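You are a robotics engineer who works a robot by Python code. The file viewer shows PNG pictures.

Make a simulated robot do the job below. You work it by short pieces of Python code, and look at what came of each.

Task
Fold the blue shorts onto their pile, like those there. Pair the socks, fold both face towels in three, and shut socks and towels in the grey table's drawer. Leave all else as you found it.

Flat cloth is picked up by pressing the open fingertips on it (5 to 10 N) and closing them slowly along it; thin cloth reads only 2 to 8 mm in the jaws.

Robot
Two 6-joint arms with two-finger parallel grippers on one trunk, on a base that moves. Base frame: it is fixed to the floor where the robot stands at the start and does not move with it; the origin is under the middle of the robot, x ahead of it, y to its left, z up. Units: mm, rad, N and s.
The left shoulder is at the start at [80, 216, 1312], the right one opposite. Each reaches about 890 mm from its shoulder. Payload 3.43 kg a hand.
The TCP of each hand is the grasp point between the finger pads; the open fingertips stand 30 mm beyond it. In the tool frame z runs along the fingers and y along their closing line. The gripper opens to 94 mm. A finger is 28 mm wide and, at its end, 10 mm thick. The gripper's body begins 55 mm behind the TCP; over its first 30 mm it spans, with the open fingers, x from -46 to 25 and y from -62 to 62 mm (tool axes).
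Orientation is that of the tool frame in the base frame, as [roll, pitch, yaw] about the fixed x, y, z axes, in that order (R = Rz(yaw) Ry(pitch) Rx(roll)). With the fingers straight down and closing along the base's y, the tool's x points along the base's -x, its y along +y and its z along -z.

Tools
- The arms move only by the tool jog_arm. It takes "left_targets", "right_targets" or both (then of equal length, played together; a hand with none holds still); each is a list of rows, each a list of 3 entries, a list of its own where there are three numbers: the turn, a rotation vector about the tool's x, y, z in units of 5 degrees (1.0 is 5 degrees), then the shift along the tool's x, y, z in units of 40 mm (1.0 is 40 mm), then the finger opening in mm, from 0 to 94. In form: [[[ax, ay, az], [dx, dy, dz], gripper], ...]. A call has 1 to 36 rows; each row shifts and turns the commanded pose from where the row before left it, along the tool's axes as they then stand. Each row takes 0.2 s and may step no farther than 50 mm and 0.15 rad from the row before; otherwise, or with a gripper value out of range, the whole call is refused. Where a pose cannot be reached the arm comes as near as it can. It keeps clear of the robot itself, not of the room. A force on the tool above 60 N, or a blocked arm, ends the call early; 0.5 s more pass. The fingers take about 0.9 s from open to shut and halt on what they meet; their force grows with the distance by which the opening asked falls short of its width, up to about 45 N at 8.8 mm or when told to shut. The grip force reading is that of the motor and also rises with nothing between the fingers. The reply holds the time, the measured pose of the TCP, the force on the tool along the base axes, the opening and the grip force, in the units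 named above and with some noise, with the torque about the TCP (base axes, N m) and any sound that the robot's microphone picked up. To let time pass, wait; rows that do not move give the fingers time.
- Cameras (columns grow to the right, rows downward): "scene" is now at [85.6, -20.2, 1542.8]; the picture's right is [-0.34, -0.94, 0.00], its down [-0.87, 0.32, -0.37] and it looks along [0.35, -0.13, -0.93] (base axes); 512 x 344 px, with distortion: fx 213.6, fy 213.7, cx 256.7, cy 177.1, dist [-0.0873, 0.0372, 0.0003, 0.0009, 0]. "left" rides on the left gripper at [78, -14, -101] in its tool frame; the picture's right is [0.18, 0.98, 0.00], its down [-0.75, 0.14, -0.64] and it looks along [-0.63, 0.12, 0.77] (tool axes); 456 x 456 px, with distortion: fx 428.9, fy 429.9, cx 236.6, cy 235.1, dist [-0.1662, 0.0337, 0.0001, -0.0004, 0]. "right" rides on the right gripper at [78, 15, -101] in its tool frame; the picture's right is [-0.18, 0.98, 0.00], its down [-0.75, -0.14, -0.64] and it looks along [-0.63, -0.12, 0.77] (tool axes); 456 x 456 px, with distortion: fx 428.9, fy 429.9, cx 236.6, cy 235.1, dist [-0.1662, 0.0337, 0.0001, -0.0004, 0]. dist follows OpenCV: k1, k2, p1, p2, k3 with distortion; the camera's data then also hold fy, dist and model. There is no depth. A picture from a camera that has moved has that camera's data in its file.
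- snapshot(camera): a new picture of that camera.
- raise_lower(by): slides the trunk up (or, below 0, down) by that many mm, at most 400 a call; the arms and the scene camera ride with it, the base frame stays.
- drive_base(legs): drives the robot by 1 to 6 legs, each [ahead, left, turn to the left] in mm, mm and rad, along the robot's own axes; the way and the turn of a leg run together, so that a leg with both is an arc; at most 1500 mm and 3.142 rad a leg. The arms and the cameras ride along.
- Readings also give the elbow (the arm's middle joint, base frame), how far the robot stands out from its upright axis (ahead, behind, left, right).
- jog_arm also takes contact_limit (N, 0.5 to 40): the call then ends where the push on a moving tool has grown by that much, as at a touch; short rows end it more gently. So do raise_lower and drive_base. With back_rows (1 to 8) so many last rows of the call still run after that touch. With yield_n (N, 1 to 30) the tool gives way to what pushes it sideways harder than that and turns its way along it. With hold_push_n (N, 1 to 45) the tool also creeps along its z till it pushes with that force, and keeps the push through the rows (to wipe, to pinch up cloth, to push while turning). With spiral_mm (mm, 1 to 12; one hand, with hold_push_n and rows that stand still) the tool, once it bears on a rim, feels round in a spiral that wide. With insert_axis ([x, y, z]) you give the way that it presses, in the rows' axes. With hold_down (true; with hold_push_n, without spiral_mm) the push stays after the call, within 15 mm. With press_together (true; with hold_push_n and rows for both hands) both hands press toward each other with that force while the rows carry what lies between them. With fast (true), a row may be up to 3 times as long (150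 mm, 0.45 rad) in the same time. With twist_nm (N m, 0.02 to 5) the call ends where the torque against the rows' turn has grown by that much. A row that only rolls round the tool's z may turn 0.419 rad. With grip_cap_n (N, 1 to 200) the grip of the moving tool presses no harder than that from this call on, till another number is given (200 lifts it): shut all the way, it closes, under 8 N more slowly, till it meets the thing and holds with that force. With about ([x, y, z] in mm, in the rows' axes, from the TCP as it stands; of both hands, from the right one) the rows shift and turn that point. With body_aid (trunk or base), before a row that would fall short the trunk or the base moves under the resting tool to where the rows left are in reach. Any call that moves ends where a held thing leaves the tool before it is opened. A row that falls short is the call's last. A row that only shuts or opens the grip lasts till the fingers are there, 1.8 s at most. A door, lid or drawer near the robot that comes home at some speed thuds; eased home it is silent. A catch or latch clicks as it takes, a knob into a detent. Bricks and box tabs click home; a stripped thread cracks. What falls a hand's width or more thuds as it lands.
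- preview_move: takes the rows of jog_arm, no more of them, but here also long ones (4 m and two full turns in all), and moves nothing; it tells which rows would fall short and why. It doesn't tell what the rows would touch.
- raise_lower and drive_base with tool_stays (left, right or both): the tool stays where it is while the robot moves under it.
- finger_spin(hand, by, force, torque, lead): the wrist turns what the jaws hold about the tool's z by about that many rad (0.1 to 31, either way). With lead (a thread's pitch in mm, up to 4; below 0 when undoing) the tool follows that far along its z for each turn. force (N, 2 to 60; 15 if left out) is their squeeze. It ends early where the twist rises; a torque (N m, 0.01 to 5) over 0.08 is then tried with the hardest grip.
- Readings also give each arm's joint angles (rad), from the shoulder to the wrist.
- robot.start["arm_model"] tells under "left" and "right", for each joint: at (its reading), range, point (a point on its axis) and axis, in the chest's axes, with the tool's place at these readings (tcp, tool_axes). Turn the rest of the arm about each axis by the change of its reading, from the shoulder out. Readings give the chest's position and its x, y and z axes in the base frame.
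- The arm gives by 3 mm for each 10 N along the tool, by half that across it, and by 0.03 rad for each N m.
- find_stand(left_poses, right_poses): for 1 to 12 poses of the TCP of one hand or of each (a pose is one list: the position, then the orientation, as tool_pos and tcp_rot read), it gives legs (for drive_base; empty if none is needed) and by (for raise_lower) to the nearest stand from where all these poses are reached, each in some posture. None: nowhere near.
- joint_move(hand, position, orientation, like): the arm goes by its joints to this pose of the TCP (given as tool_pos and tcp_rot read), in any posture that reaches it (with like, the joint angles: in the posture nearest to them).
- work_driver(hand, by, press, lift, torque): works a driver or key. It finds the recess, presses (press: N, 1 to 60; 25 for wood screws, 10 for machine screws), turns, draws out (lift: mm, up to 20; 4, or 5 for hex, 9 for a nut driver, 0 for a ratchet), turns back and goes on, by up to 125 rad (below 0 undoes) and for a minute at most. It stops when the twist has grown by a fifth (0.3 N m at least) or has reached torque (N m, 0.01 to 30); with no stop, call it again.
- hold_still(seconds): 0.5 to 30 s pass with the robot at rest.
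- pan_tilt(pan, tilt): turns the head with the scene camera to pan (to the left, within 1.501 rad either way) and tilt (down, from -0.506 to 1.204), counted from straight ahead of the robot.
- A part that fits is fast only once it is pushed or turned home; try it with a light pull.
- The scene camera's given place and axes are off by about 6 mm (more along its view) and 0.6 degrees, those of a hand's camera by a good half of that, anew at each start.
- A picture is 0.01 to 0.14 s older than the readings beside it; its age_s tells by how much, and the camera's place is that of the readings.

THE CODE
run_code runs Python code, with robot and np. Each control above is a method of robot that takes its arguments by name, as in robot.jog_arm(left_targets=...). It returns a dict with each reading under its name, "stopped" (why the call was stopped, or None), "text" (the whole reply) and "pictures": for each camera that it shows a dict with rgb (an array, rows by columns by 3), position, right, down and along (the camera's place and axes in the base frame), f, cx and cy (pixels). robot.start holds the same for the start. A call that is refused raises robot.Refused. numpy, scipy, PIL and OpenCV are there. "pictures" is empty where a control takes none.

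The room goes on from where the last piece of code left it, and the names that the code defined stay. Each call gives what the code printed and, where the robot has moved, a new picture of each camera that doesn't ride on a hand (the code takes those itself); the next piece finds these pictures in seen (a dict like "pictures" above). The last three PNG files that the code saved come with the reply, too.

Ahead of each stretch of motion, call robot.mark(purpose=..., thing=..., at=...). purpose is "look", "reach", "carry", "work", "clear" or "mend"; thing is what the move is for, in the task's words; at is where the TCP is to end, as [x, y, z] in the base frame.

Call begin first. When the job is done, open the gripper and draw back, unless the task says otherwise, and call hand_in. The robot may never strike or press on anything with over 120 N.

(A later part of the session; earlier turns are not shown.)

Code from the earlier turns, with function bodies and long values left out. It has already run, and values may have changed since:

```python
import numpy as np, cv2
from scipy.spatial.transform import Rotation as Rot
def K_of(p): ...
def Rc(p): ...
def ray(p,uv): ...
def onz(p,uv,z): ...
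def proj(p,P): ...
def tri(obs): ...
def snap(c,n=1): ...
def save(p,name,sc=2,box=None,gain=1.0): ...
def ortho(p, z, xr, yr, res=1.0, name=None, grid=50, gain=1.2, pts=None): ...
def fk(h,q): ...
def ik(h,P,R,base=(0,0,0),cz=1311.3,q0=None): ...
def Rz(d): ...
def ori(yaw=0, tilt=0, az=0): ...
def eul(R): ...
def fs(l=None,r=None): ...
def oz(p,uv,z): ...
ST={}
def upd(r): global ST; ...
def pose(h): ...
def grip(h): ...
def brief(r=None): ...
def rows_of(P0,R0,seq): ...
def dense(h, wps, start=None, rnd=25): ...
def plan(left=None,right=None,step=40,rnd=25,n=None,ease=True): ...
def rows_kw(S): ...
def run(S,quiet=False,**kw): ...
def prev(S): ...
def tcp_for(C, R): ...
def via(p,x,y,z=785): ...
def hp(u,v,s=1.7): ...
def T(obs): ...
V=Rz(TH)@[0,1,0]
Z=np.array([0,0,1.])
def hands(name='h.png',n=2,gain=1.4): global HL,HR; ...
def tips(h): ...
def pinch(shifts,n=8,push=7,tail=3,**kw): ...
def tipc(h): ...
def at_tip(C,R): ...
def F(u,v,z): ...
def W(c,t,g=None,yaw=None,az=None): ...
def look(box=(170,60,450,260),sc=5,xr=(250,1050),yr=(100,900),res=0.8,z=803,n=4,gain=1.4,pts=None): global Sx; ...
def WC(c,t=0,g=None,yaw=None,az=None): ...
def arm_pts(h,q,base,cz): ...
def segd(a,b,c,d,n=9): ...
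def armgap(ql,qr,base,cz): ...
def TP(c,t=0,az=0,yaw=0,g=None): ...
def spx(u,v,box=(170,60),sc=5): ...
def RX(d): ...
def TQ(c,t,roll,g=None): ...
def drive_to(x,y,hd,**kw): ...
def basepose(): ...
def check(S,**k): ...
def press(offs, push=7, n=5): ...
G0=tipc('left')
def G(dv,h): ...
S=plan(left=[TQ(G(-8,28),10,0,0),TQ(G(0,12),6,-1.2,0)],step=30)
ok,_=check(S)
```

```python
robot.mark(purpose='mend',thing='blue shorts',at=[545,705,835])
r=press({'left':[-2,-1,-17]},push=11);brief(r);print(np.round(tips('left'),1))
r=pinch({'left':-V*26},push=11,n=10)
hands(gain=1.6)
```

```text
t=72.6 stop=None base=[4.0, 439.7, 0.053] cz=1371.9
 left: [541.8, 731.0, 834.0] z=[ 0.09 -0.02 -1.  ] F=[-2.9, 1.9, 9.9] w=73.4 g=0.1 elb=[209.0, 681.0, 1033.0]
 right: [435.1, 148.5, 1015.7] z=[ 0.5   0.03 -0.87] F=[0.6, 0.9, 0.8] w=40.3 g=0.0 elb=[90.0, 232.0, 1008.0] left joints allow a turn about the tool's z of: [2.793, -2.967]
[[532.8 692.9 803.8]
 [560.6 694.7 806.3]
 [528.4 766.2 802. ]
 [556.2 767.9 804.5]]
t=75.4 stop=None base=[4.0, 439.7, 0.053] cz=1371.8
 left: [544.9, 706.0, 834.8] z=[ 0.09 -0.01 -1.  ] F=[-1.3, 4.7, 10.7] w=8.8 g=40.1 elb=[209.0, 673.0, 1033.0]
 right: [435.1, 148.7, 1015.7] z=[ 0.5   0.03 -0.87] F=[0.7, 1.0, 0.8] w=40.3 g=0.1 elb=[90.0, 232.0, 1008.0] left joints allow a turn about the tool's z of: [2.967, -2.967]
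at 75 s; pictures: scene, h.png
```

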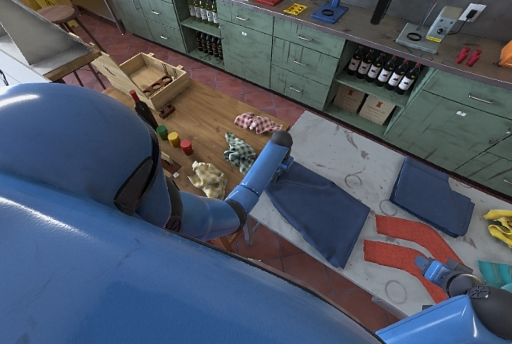

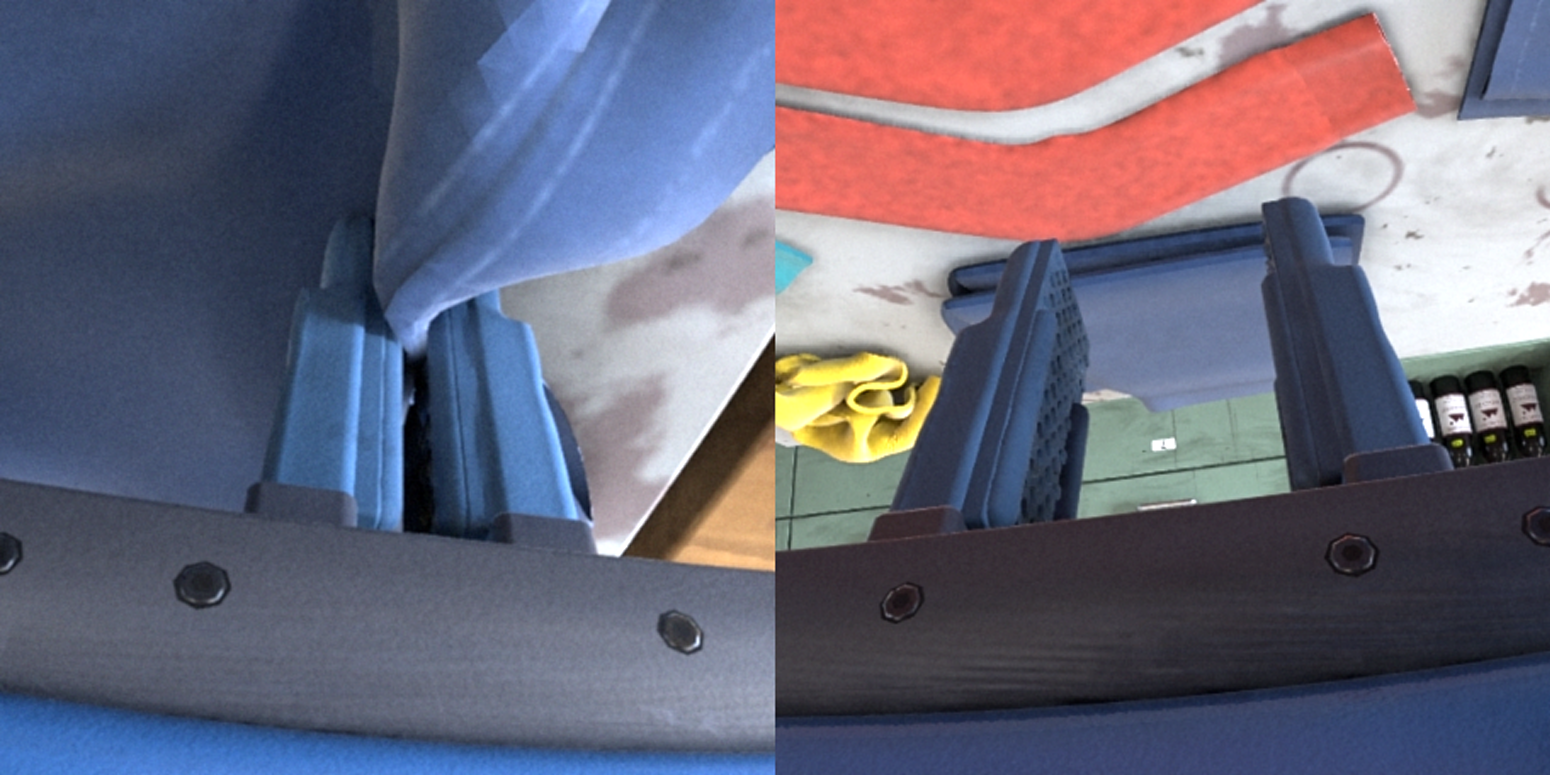

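```python
G0=tipc('left');print(G0)
S=plan(left=[TQ(G(-12,25),6,0),TQ(G(-85,100),11,0),TQ(G(-188,183),17,0)],step=35)
ok,_=check(S)
robot.mark(purpose='work',thing='blue shorts',at=S['left'][-1][0].tolist())
if ok: run(S);hands(gain=1.6);look(box=(200,100,400,290),sc=6,xr=(300,750),yr=(200,850))
```

```text
[547.71380513 705.65314908 804.93426386]
left n 9 maxerr 0.0 @ 1 low elbow [ 204.  657. 1031.] maxdq 0.09 qend [-0.4   0.37  0.    1.86 -0.12 -1.96  0.33]
t=78.2 stop=None base=[4.0, 439.7, 0.053] cz=1371.8
 left: [549.9, 516.7, 1012.8] z=[ 0.28  0.01 -0.96] F=[-1.7, 2.1, -0.7] w=8.6 g=39.5 elb=[232.0, 603.9, 1047.0]
 right: [436.1, 148.6, 1015.3] z=[ 0.5   0.03 -0.87] F=[0.0, 1.0, 0.8] w=40.3 g=0.0 elb=[90.0, 232.0, 1008.0] left joints allow a turn about the tool's z of: [3.316, -2.618]
at 79 s; pictures: scene, h.png, s.png, o.png
```

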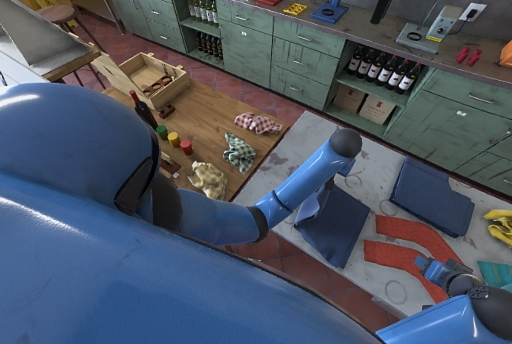

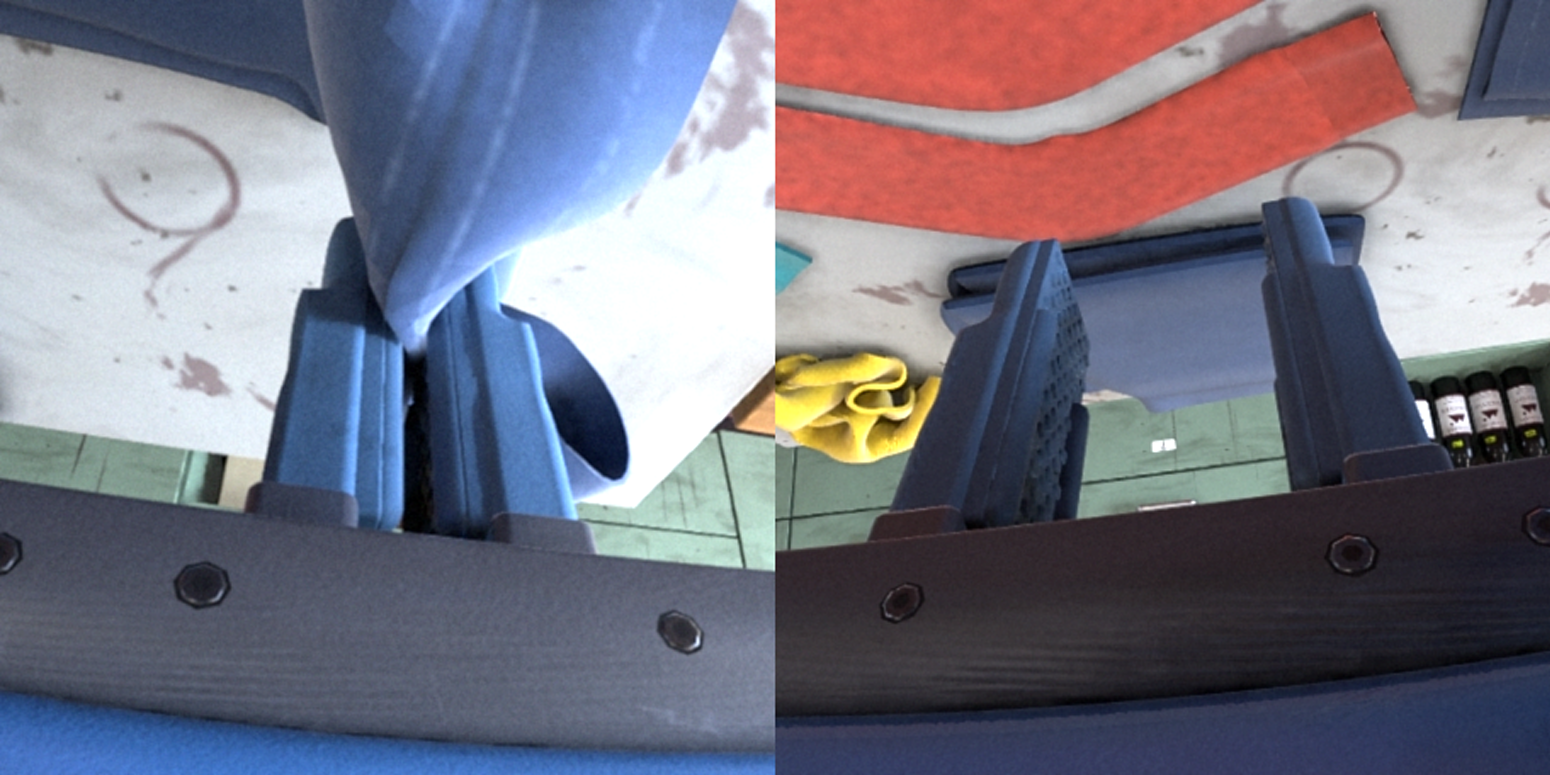

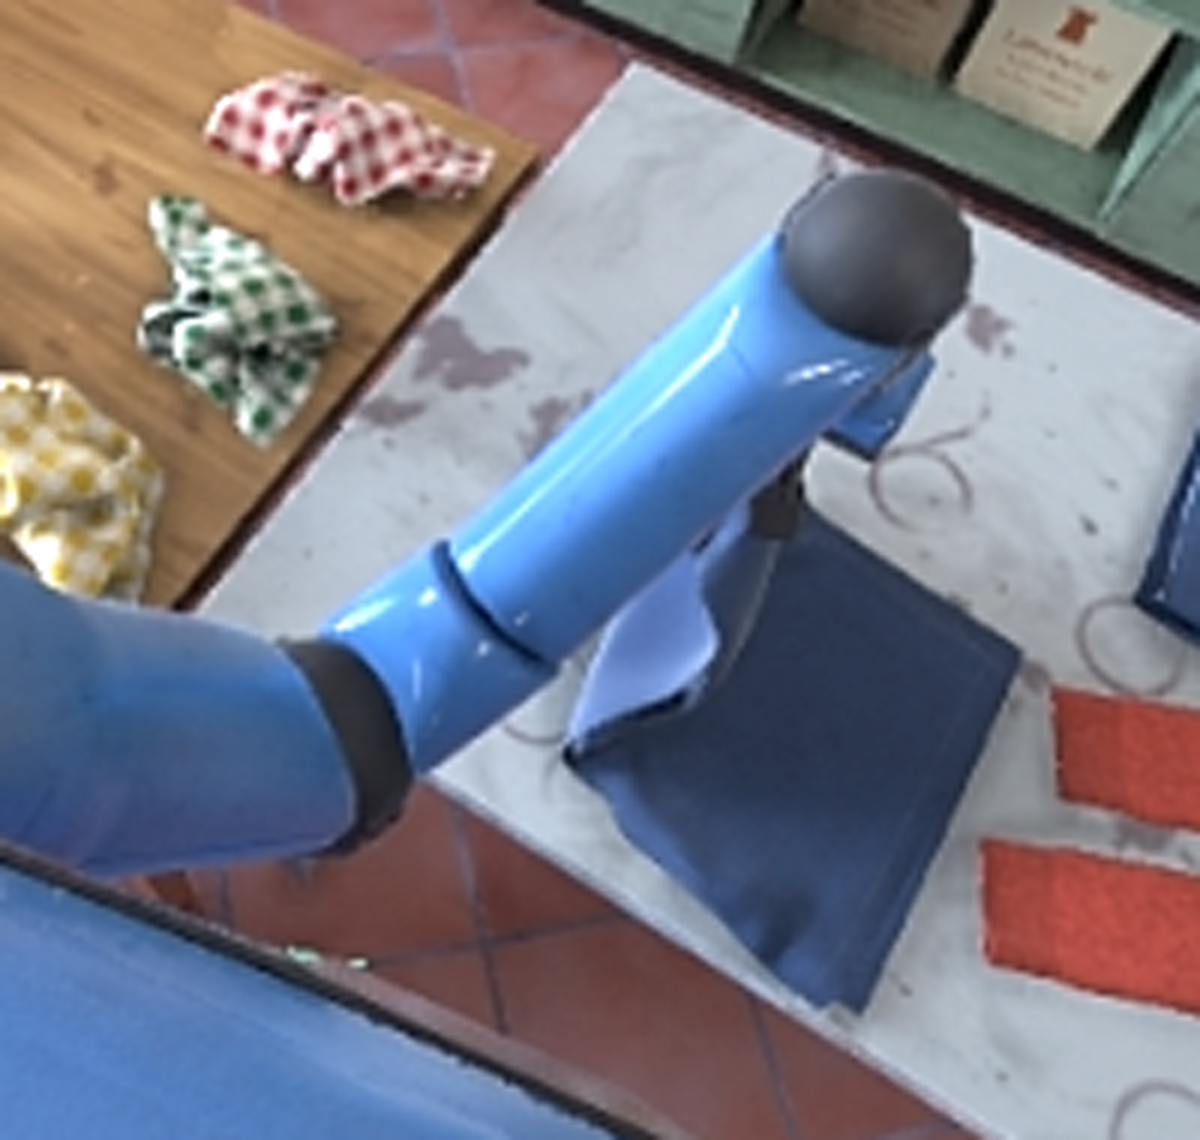

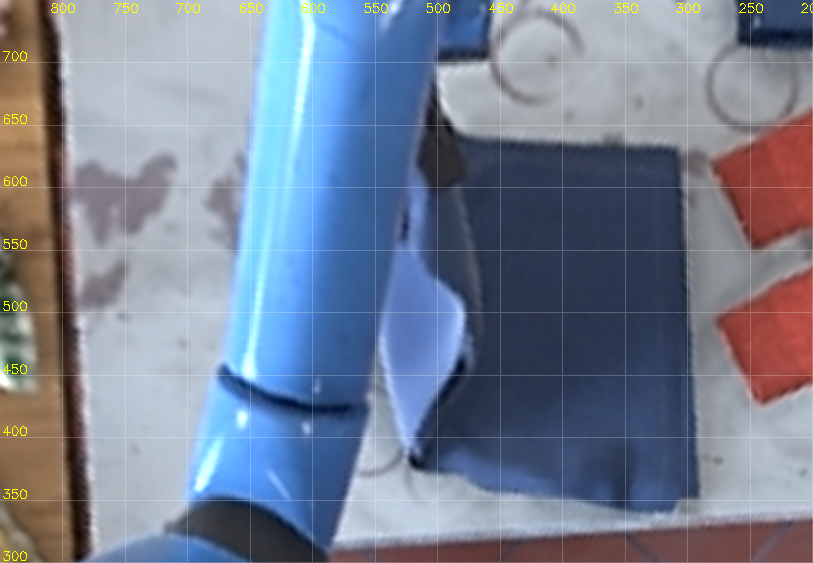

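```python
S=plan(left=[TQ(G(-235,150),16,5),TQ(G(-310,75),12,18)],step=30)
ok,_=check(S)
robot.mark(purpose='work',thing='blue shorts',at=S['left'][-1][0].tolist())
if ok: run(S);hands(gain=1.6);look(box=(240,130,400,290),sc=7,xr=(300,750),yr=(150,700),res=0.6)
```

```text
left n 7 maxerr 0.0 @ 3 low elbow [ 232.  598. 1048.] maxdq 0.17 qend [-0.71  0.61  0.    1.09 -0.38 -1.73  0.62]
t=80.6 stop=None base=[4.0, 439.7, 0.053] cz=1371.8
 left: [561.9, 387.7, 908.5] z=[ 0.2   0.31 -0.93] F=[0.6, 3.0, 0.8] w=8.6 g=39.2 elb=[265.0, 516.0, 1094.0]
 right: [436.2, 148.6, 1015.2] z=[ 0.5   0.03 -0.87] F=[0.6, 0.5, 1.2] w=40.3 g=0.1 elb=[90.0, 232.0, 1008.0] left joints allow a turn about the tool's z of: [3.491, -2.269]
at 81 s; pictures: scene, h.png, s.png, o.png
```

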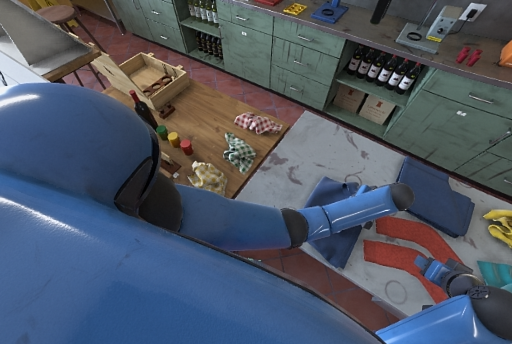

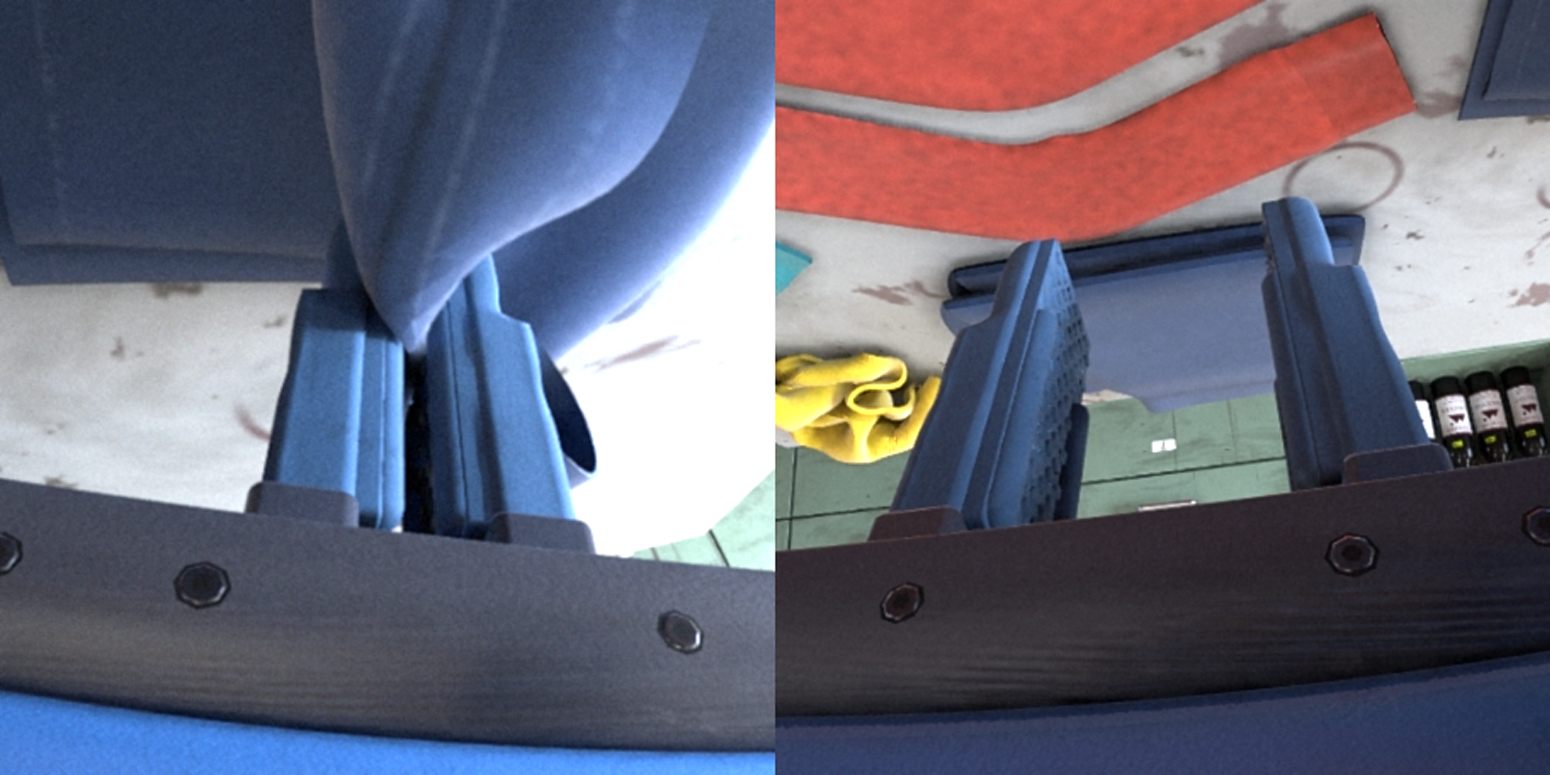

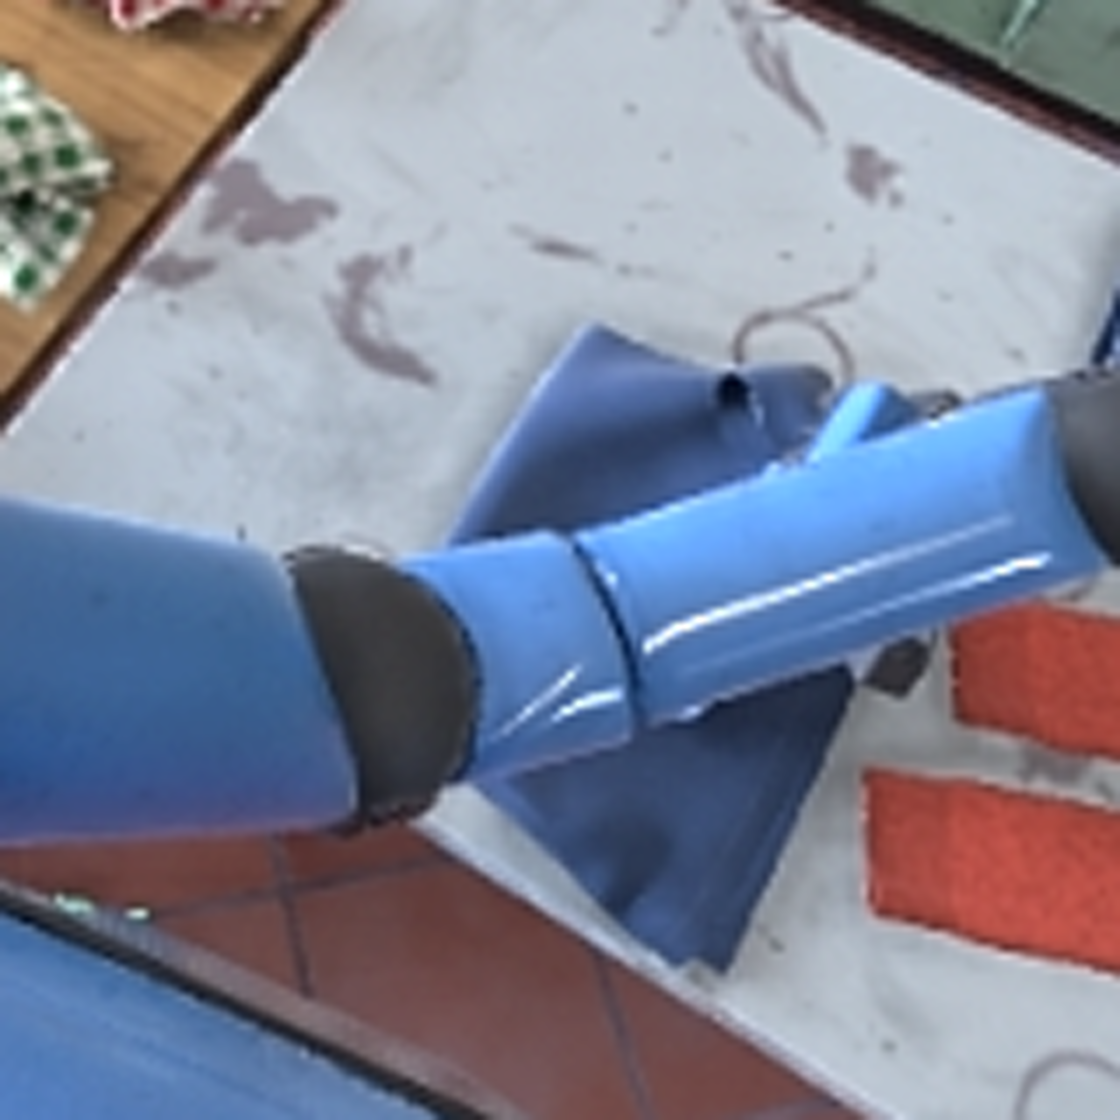

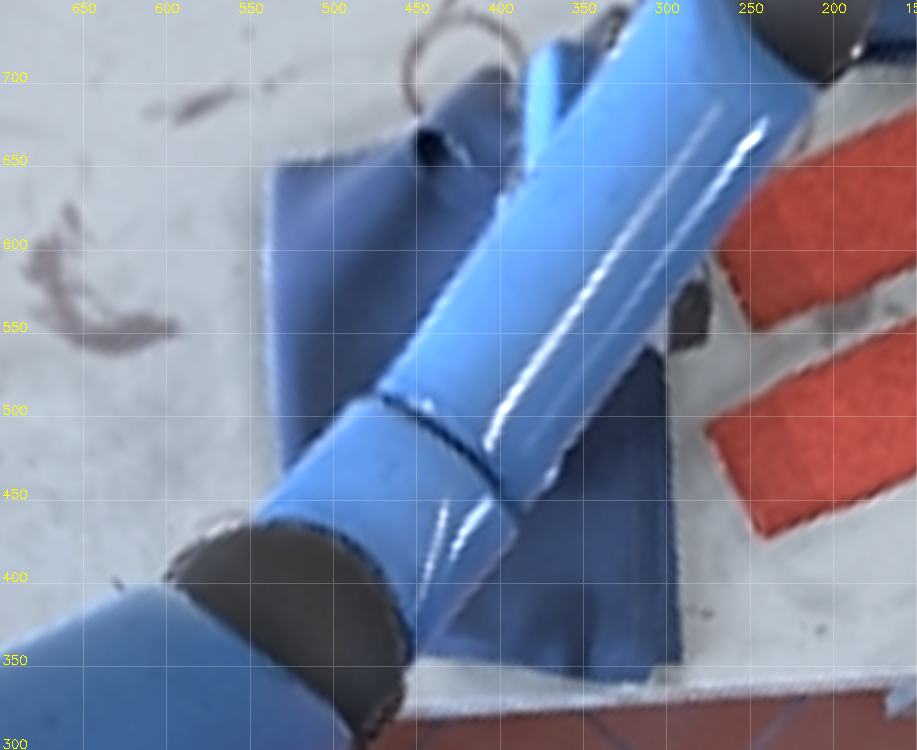

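```python
for roll in (15,20,25,30):
  for t in (12,20,28):
    print(roll,t,round(ik('left',*TQ(G(-378,24),t,roll)[:2],basepose(),1371.8,ST['left_joint angles'])[1]),end='; ')
print()
S=plan(left=[TQ(G(-378,26),16,20)],step=25)
ok,_=check(S)
robot.mark(purpose='work',thing='blue shorts',at=S['left'][-1][0].tolist())
if ok: run(S);hands(gain=1.6);look(box=(240,130,400,290),sc=7,xr=(300,750),yr=(150,700),res=0.6)
```

```text
15 12 0; 15 20 0; 15 28 0; 20 12 5; 20 20 0; 20 28 0; 25 12 16; 25 20 4; 25 28 0; 30 12 27; 30 20 15; 30 28 5; 
left n 4 maxerr 0.0 @ 2 low elbow [ 268.  508. 1100.] maxdq 0.23 qend [-0.82  0.88  0.    0.4  -0.45 -1.36  0.88]
t=82.2 stop=None base=[4.0, 439.7, 0.053] cz=1371.8
 left: [563.1, 318.0, 858.7] z=[ 0.25  0.35 -0.9 ] F=[-0.9, 2.7, -0.3] w=8.6 g=39.1 elb=[301.0, 446.0, 1178.0]
 right: [436.2, 148.4, 1015.1] z=[ 0.5   0.03 -0.87] F=[0.5, 1.2, 0.9] w=40.3 g=0.0 elb=[90.0, 232.0, 1008.0] left joints allow a turn about the tool's z of: [3.84, -2.094]
at 83 s; pictures: scene, h.png, s.png, o.png
```

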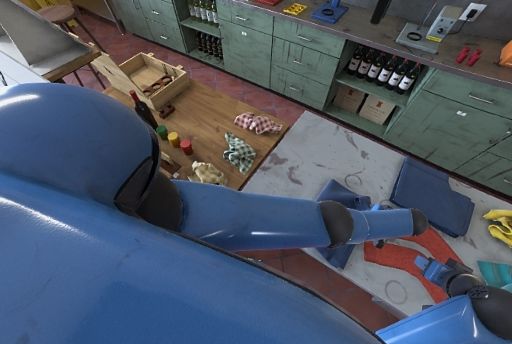

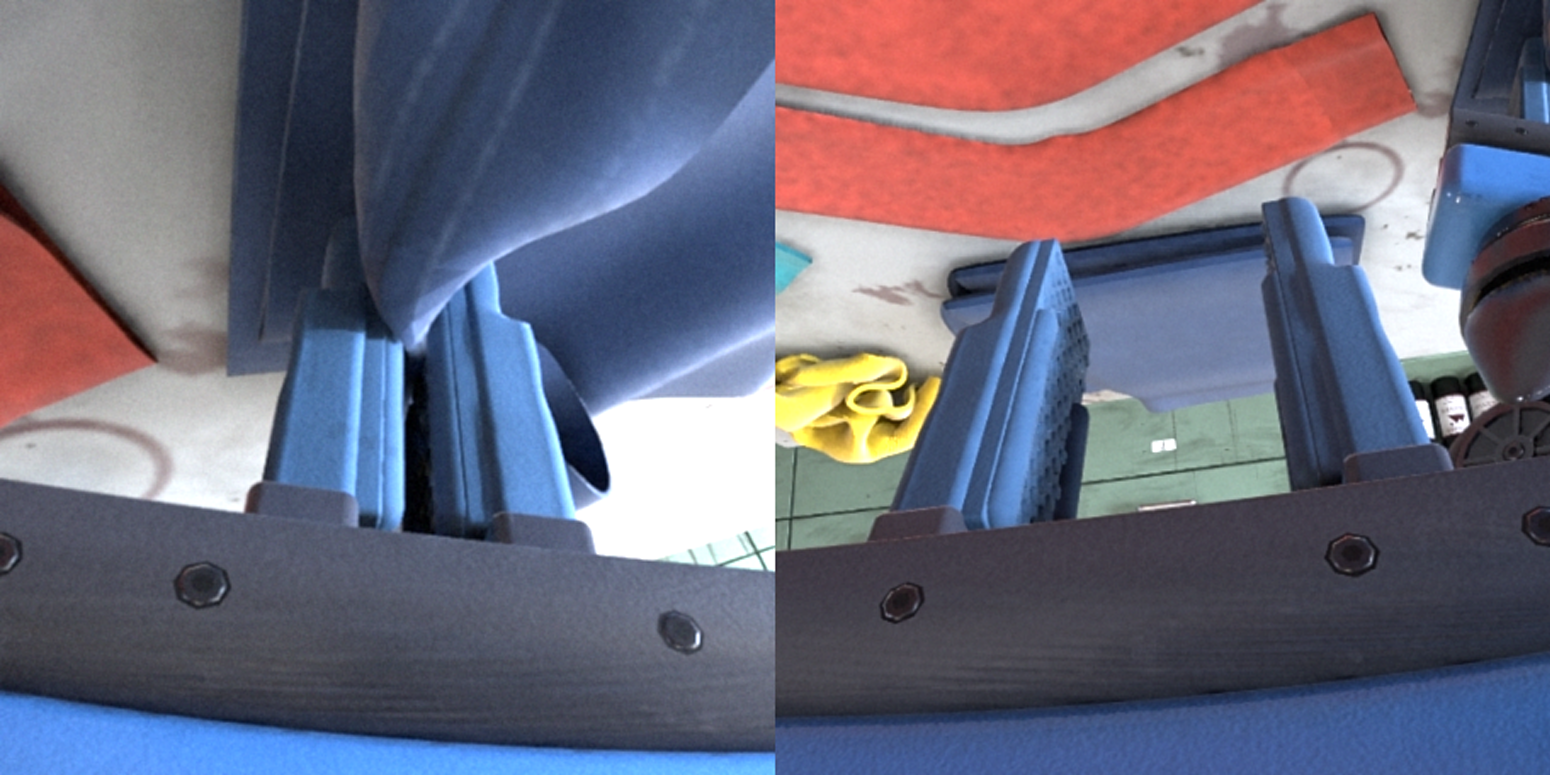

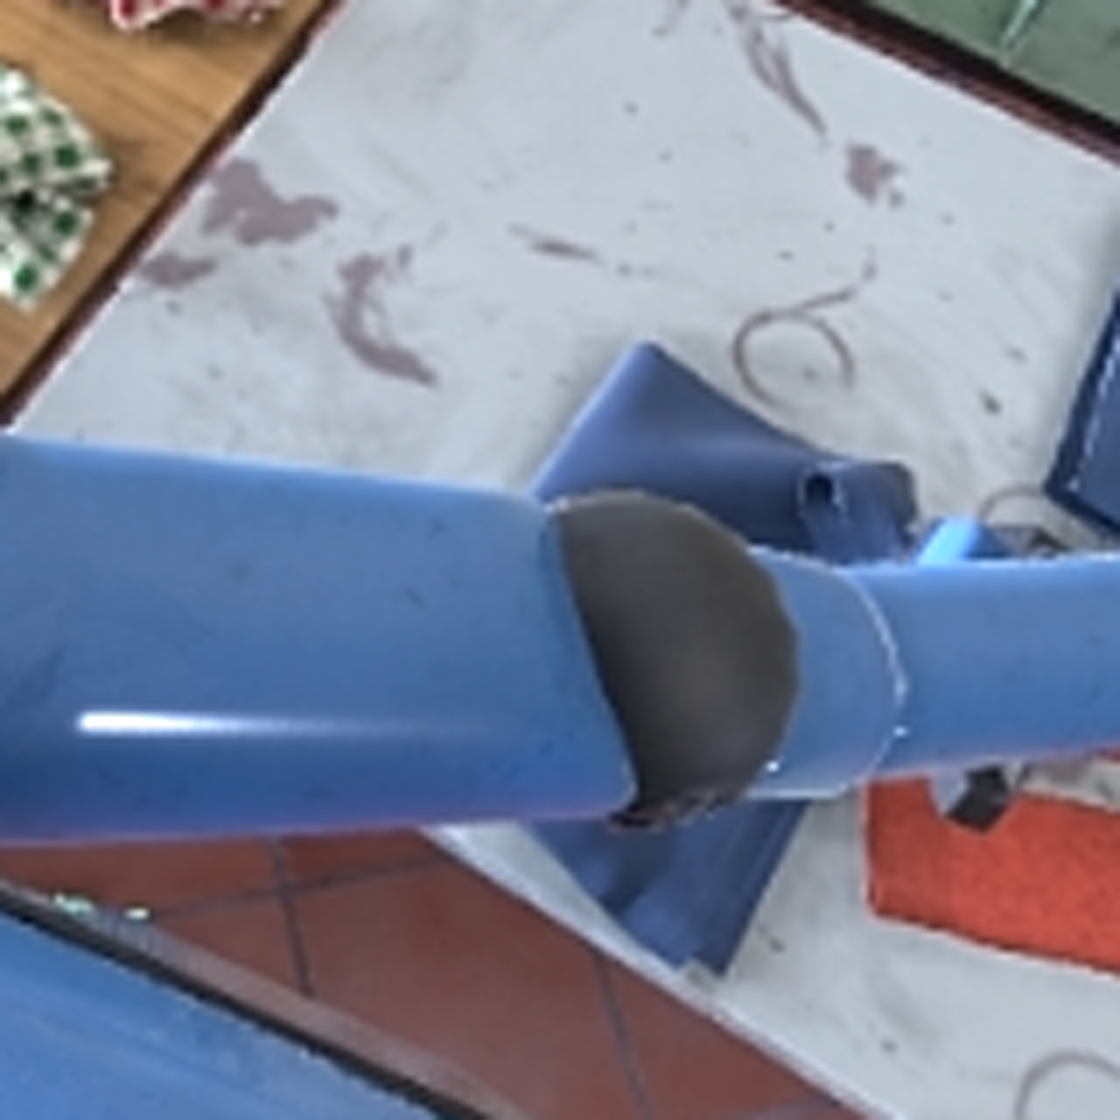

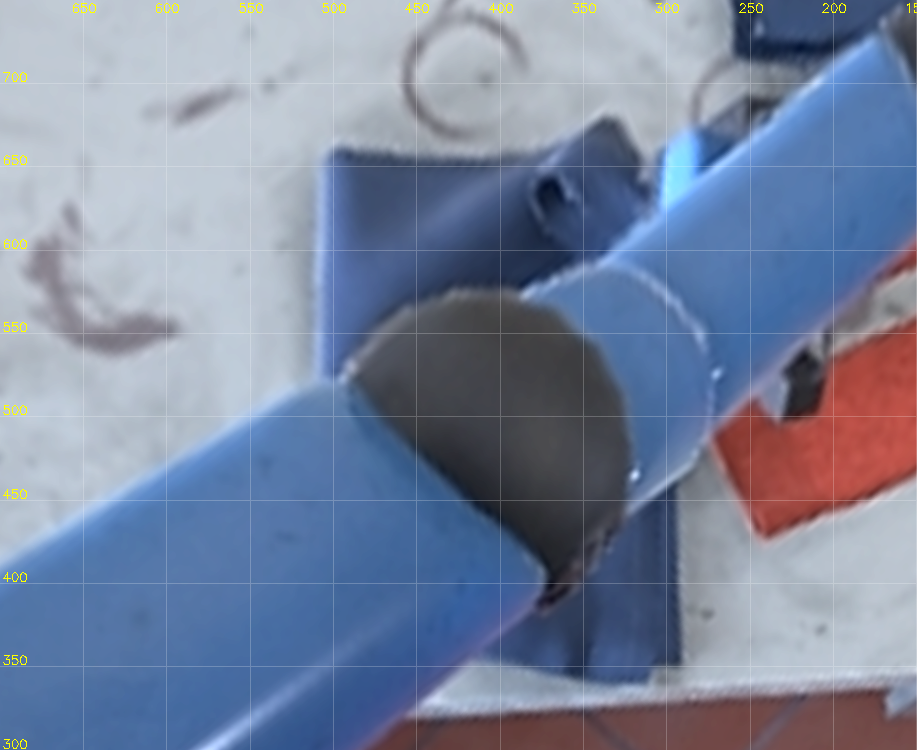

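```python
S={'left':[TQ(G(-380,26),16,20,14),TQ(G(-384,27),16,19,26),TQ(G(-386,30),16,18,32),TQ(G(-388,50),16,16,32),TQ(G(-386,80),16,14,32),TQ(G(-360,110),16,10,36),TQ(G(-320,125),14,6,40),TQ(G(-275,130),12,3,44),TQ(G(-230,130),10,0,48),TQ(G(-185,130),10,0,50),TQ(G(-150,130),10,0,50)]}
ok,_=check(S)
robot.mark(purpose='clear',thing='blue shorts',at=S['left'][-1][0].tolist())
if ok: run(S);hands(gain=1.6);look(box=(270,150,400,290),sc=8,xr=(300,750),yr=(150,700),res=0.6,n=8)
```

```text
left n 11 maxerr 0.0 @ 9 low elbow [ 230.  621. 1043.] maxdq 0.29 qend [-0.29  0.34  0.    1.74 -0.05 -1.92  0.27]
t=86.3 stop=None base=[4.0, 439.7, 0.053] cz=1371.8
 left: [552.5, 556.0, 965.0] z=[ 0.17  0.01 -0.98] F=[-1.1, 1.5, 0.1] w=49.6 g=0.0 elb=[229.0, 622.0, 1043.0]
 right: [436.1, 148.3, 1015.2] z=[ 0.5   0.03 -0.87] F=[0.8, 0.6, 0.4] w=40.3 g=0.1 elb=[90.0, 232.0, 1008.0] left joints allow a turn about the tool's z of: [3.142, -2.618]
at 86 s; pictures: scene, h.png, s.png, o.png
```

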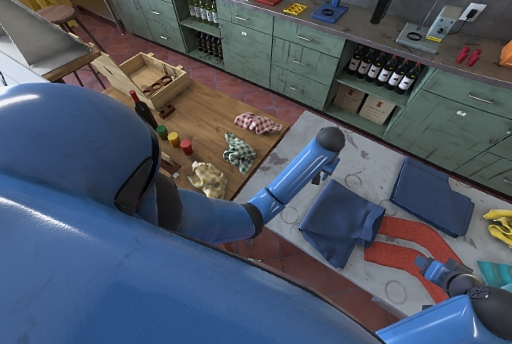

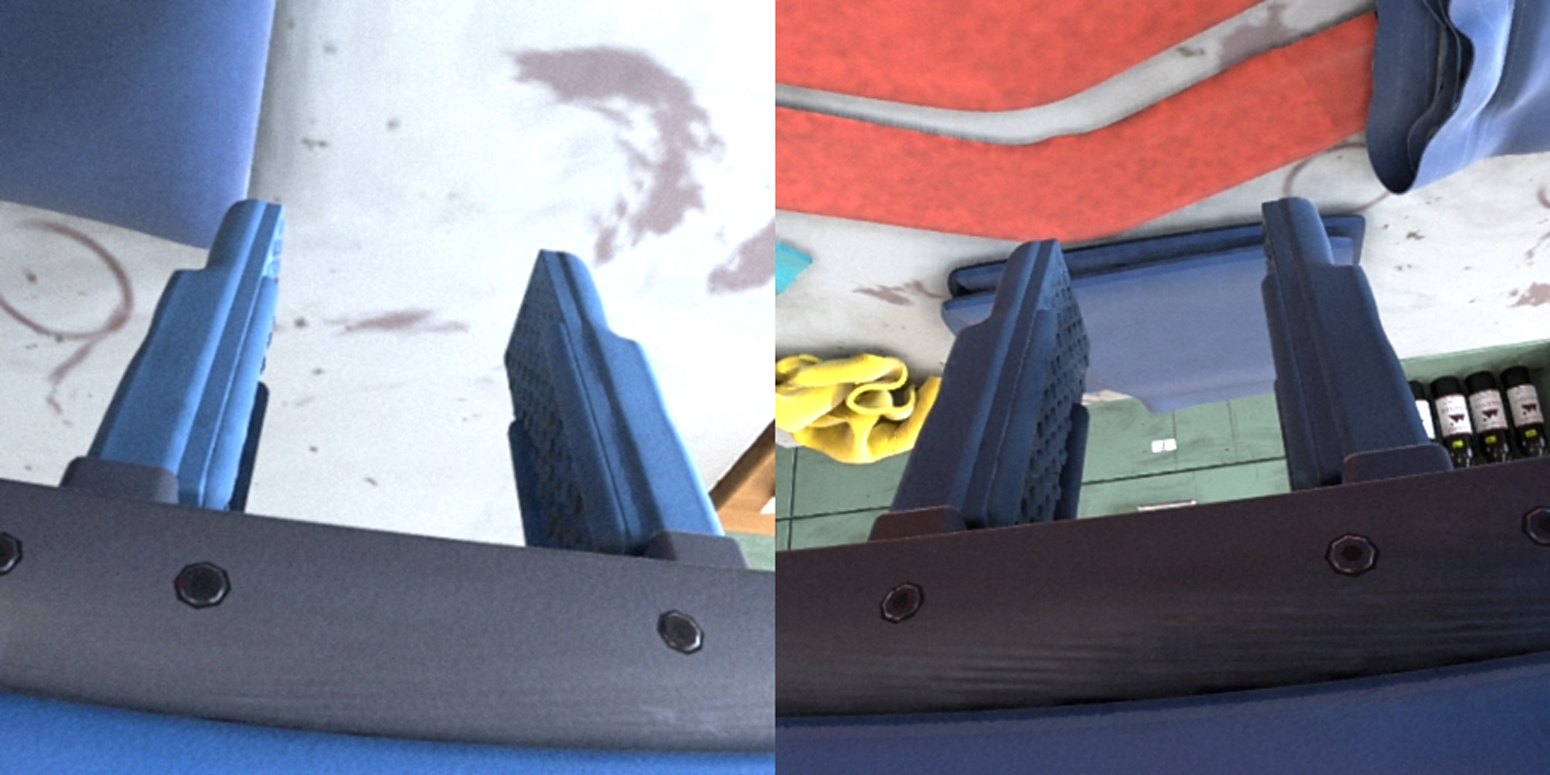

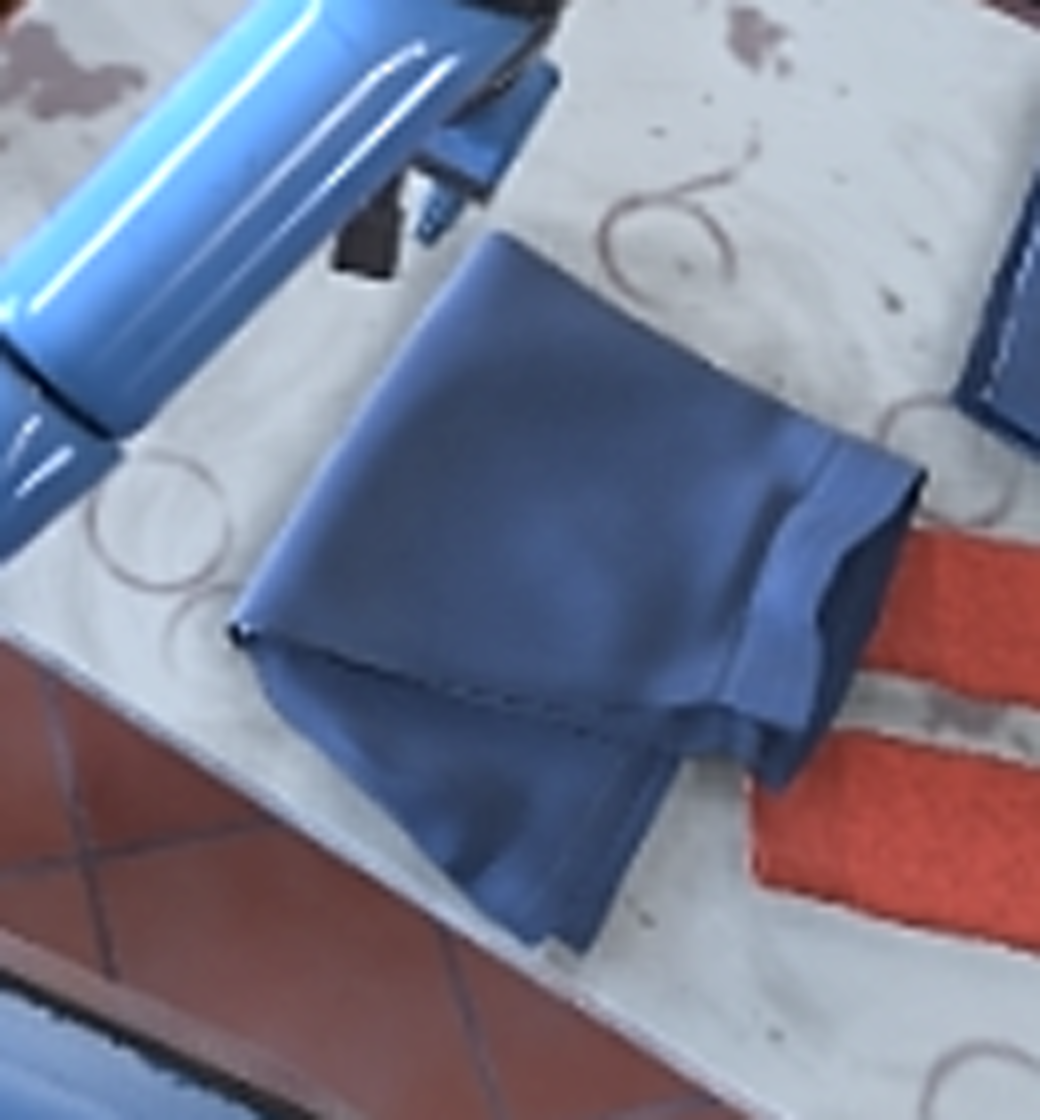

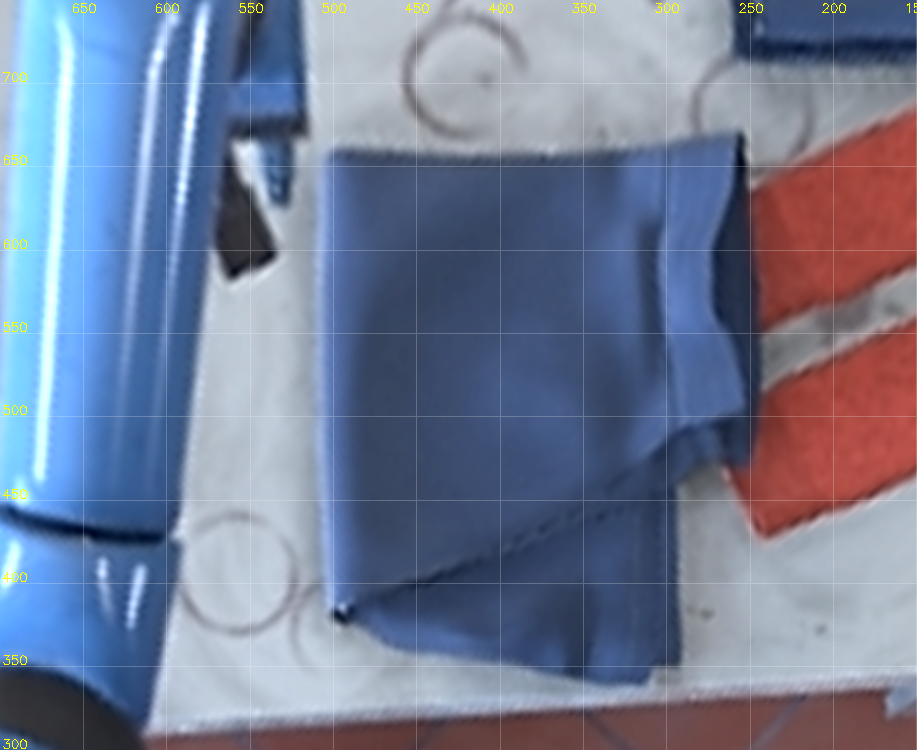

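```python
print('fold',oz(HL,[hp(277,0),hp(248,195)],812).tolist(),'far edge',oz(HL,[hp(205,246),hp(0,200)],818).tolist())
YF=2.0
def PK(mid,yaw,roll,half=102,gl=None,gr=None,tl=0,tr=40):
    # both hands on one edge line; yaw turns the line about z, roll leans the fingers toward the free ends
    Q=Rz(YF+yaw)@Rot.from_euler('x',-roll,degrees=True).as_matrix();e=Q[:,0]
    Rl=Q@ori(0,tl,0);Rr=Q@ori(0,tr,0);mid=np.array(mid,float)
    return (at_tip(mid+e*half,Rl),Rl,gl),(at_tip(mid-e*half+Q[:,2]*(14*np.sin(np.radians(tr))),Rr),Rr,gr)
def test2(L,base,cz):
    ql=qr=None
    for l,r_ in L:
        ql,el=ik('left',l[0],l[1],base,cz,ql);qr,er=ik('right',r_[0],r_[1],base,cz,qr)
        print(round(el),round(er),'gap',round(armgap(ql,qr,base,cz)),np.round(ql,2),np.round(qr,2))
path=[PK([518,487,806],0,6.5),PK([518,470,806],0,6.5),PK([525,450,900],0,5),PK([535,440,970],15,10),PK([555,440,1040],45,25),PK([590,450,1075],91,45)]
for cz in (1372,1440): print(cz);test2(path,basepose(),cz)
```

```text
fold [[556.0, 511.0, 812.0], [634.0, 510.0, 812.0]] far edge [[658.0, 495.0, 818.0], [654.0, 410.0, 818.0]]
1372
0 0 gap 155 [-0.31  0.64  0.    0.84  0.11 -1.45  0.28] [-0.98 -0.11  0.    1.75 -0.65 -1.35  1.01]
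0 0 gap 165 [-0.34  0.66  0.    0.8   0.11 -1.43  0.3 ] [-0.95 -0.15  0.    1.79 -0.64 -1.33  0.99]
0 0 gap 132 [-0.38  0.69  0.    1.05  0.08 -1.71  0.37] [-0.88 -0.17  0.    2.11 -0.58 -1.52  0.78]
0 0 gap 182 [-0.33  0.68  0.    1.29  0.15 -1.87  0.62] [-0.7  -0.2   0.    2.36 -0.42 -1.56  0.27]
0 0 gap 259 [-0.22  0.52  0.    1.74  0.25 -1.89  1.1 ] [-0.3  -0.13  0.    2.51 -0.   -1.57 -0.62]
0 0 gap 259 [-0.38  0.24  0.    2.18 -0.26 -1.66  1.82] [ 0.16  0.2   0.    2.11  0.8  -1.61 -1.69]
1440
3 0 gap 256 [-0.31  0.85  0.    0.22  0.13 -1.02  0.23] [-0.98 -0.08  0.    1.51 -0.69 -1.18  1.15]
6 0 gap 254 [-0.34  0.85  0.    0.22  0.13 -1.01  0.26] [-0.95 -0.12  0.    1.55 -0.68 -1.16  1.13]
0 0 gap 164 [-0.38  0.71  0.    0.81  0.08 -1.48  0.35] [-0.88 -0.2   0.    1.92 -0.6  -1.34  0.9 ]
0 0 gap 194 [-0.33  0.64  0.    1.15  0.15 -1.69  0.59] [-0.7  -0.28  0.    2.2  -0.43 -1.34  0.37]
0 0 gap 259 [-0.22  0.44  0.    1.65  0.24 -1.72  1.06] [-0.3  -0.26  0.    2.37 -0.   -1.31 -0.62]
0 0 gap 259 [-0.38  0.12  0.    2.07 -0.26 -1.45  1.87] [ 0.16  0.1   0.    1.99  0.81 -1.46 -1.84]
at 86 s; pictures: none, as the robot has not moved
```

```python
l,r_=PK([518,483,838],0,6.5,gl=60,gr=60)
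l0,r0=PK([518,470,885],0,5,gl=60,gr=60)
S=plan(left=[(l0[0]+[0,25,0],l0[1],60),l],right=[(r0[0]+[0,-40,0],r0[1],60),r_],step=42)
ok,qs=check(S);prev(S)
robot.mark(purpose='reach',thing='blue shorts',at=l[0].tolist())
if ok: run(S);hands(gain=1.6)
print(np.round(tips('left')),np.round(tips('right')))
```

```text
left n 11 maxerr 0.0 @ 9 low elbow [ 235.  620. 1046.] maxdq 0.1 qend [-0.32  0.63  0.    0.97  0.11 -1.56  0.3 ]
right n 11 maxerr 0.0 @ 9 low elbow [ 100.  222. 1008.] maxdq 0.18 qend [-0.97 -0.12  0.    1.86 -0.63 -1.43  0.94]
every row is in reach
t=89.7 stop=None base=[4.0, 439.7, 0.053] cz=1371.8
 left: [620.0, 490.5, 867.6] z=[ 0.01 -0.11 -0.99] F=[-1.6, 0.4, 0.9] w=59.5 g=0.1 elb=[311.0, 595.0, 1100.0]
 right: [397.6, 483.6, 869.8] z=[ 0.65 -0.06 -0.76] F=[0.1, 1.1, 1.7] w=60.5 g=0.1 elb=[101.0, 223.0, 1008.0] left joints allow a turn about the tool's z of: [3.316, -2.618] right joints allow a turn about the tool's z of: [1.92, -3.84]
[[607. 457. 841.]
 [635. 458. 841.]
 [605. 516. 834.]
 [633. 517. 835.]] [[407. 450. 841.]
 [429. 453. 859.]
 [405. 510. 835.]
 [427. 513. 853.]]
at 90 s; pictures: scene, h.png
```

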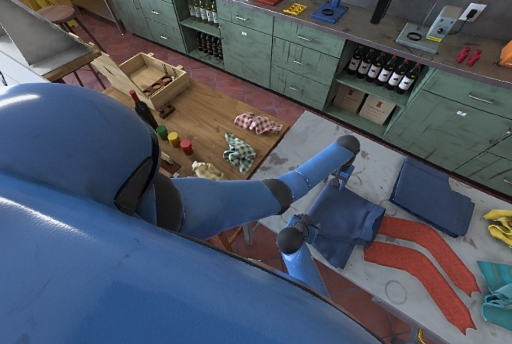

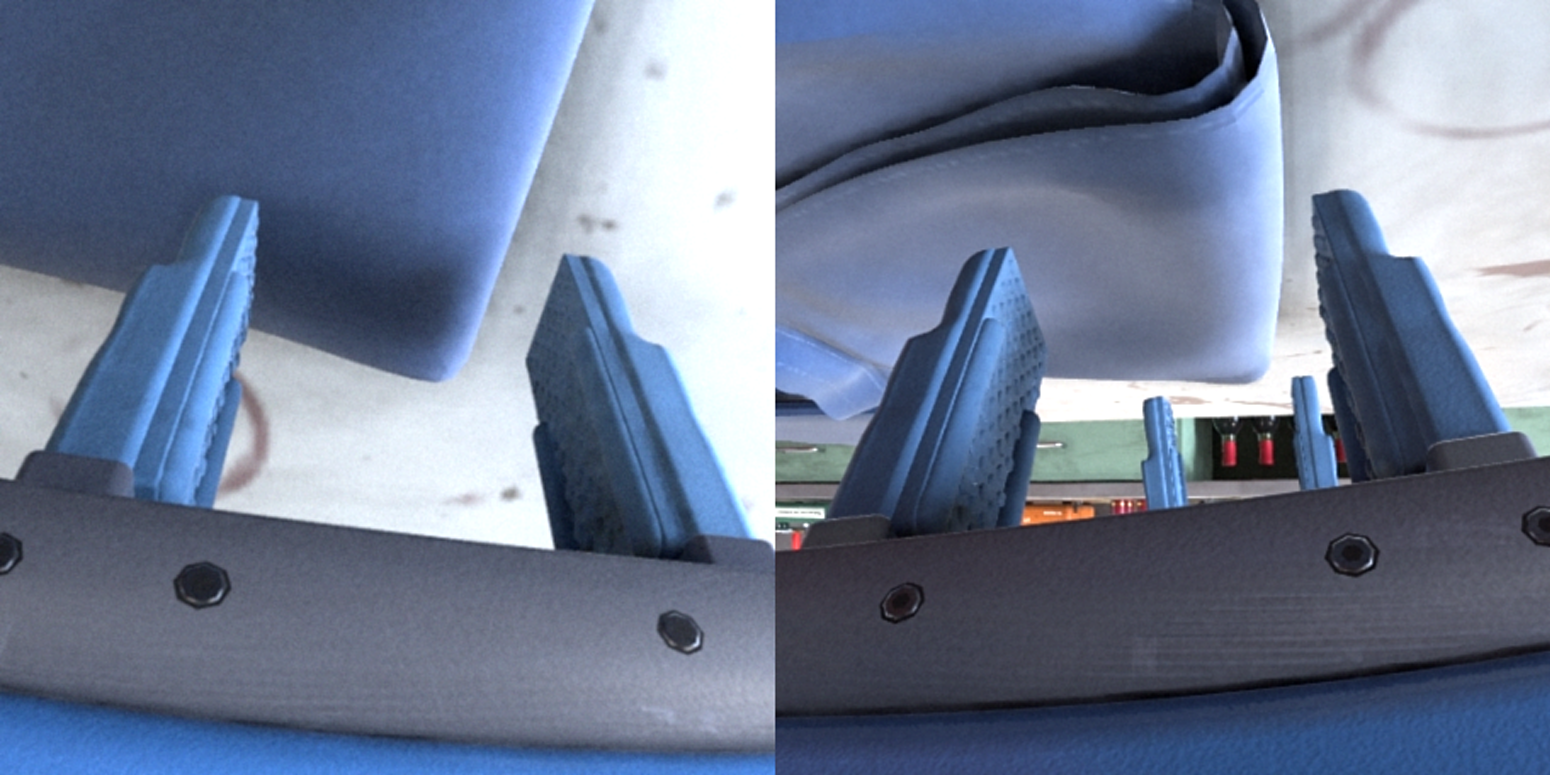

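```python
print(oz(HR,[hp(1283-775,200),hp(1270-775,40),hp(1275-775,330),hp(1235-775,110)],812).tolist(),oz(HL,[hp(590,0),hp(500,255),hp(465,365)],812).tolist())
robot.mark(purpose='reach',thing='blue shorts',at=[620,490,835])
r=press({'left':[0,0,-28],'right':[-3,1,-29]},push=8);brief(r);print(np.round(tips('left'),1),np.round(tips('right'),1))
hands(gain=1.6)
```

```text
[[455.0, 506.0, 812.0], [386.0, 502.0, 812.0], [592.0, 507.0, 812.0], [409.0, 495.0, 812.0]] [[562.0, 510.0, 812.0], [621.0, 509.0, 812.0], [655.0, 510.0, 812.0]]
t=92.0 stop=None base=[3.9, 439.7, 0.053] cz=1371.9
 left: [619.5, 490.2, 834.9] z=[ 0.01 -0.12 -0.99] F=[-1.6, 1.8, 6.3] w=59.5 g=0.0 elb=[316.9, 594.0, 1106.0]
 right: [398.0, 484.2, 835.3] z=[ 0.65 -0.06 -0.76] F=[-0.4, 2.4, 5.9] w=60.5 g=0.2 elb=[101.0, 224.0, 1008.0] left joints allow a turn about the tool's z of: [3.142, -2.618] right joints allow a turn about the tool's z of: [1.92, -4.014]
[[606.7 456.7 808.6]
 [634.7 457.6 808.7]
 [604.7 515.7 801.5]
 [632.7 516.7 801.6]] [[407.8 450.9 807. ]
 [429.1 453.6 824.9]
 [405.8 511.  800.2]
 [427.1 513.7 818.2]]
at 92 s; pictures: scene, h.png
```

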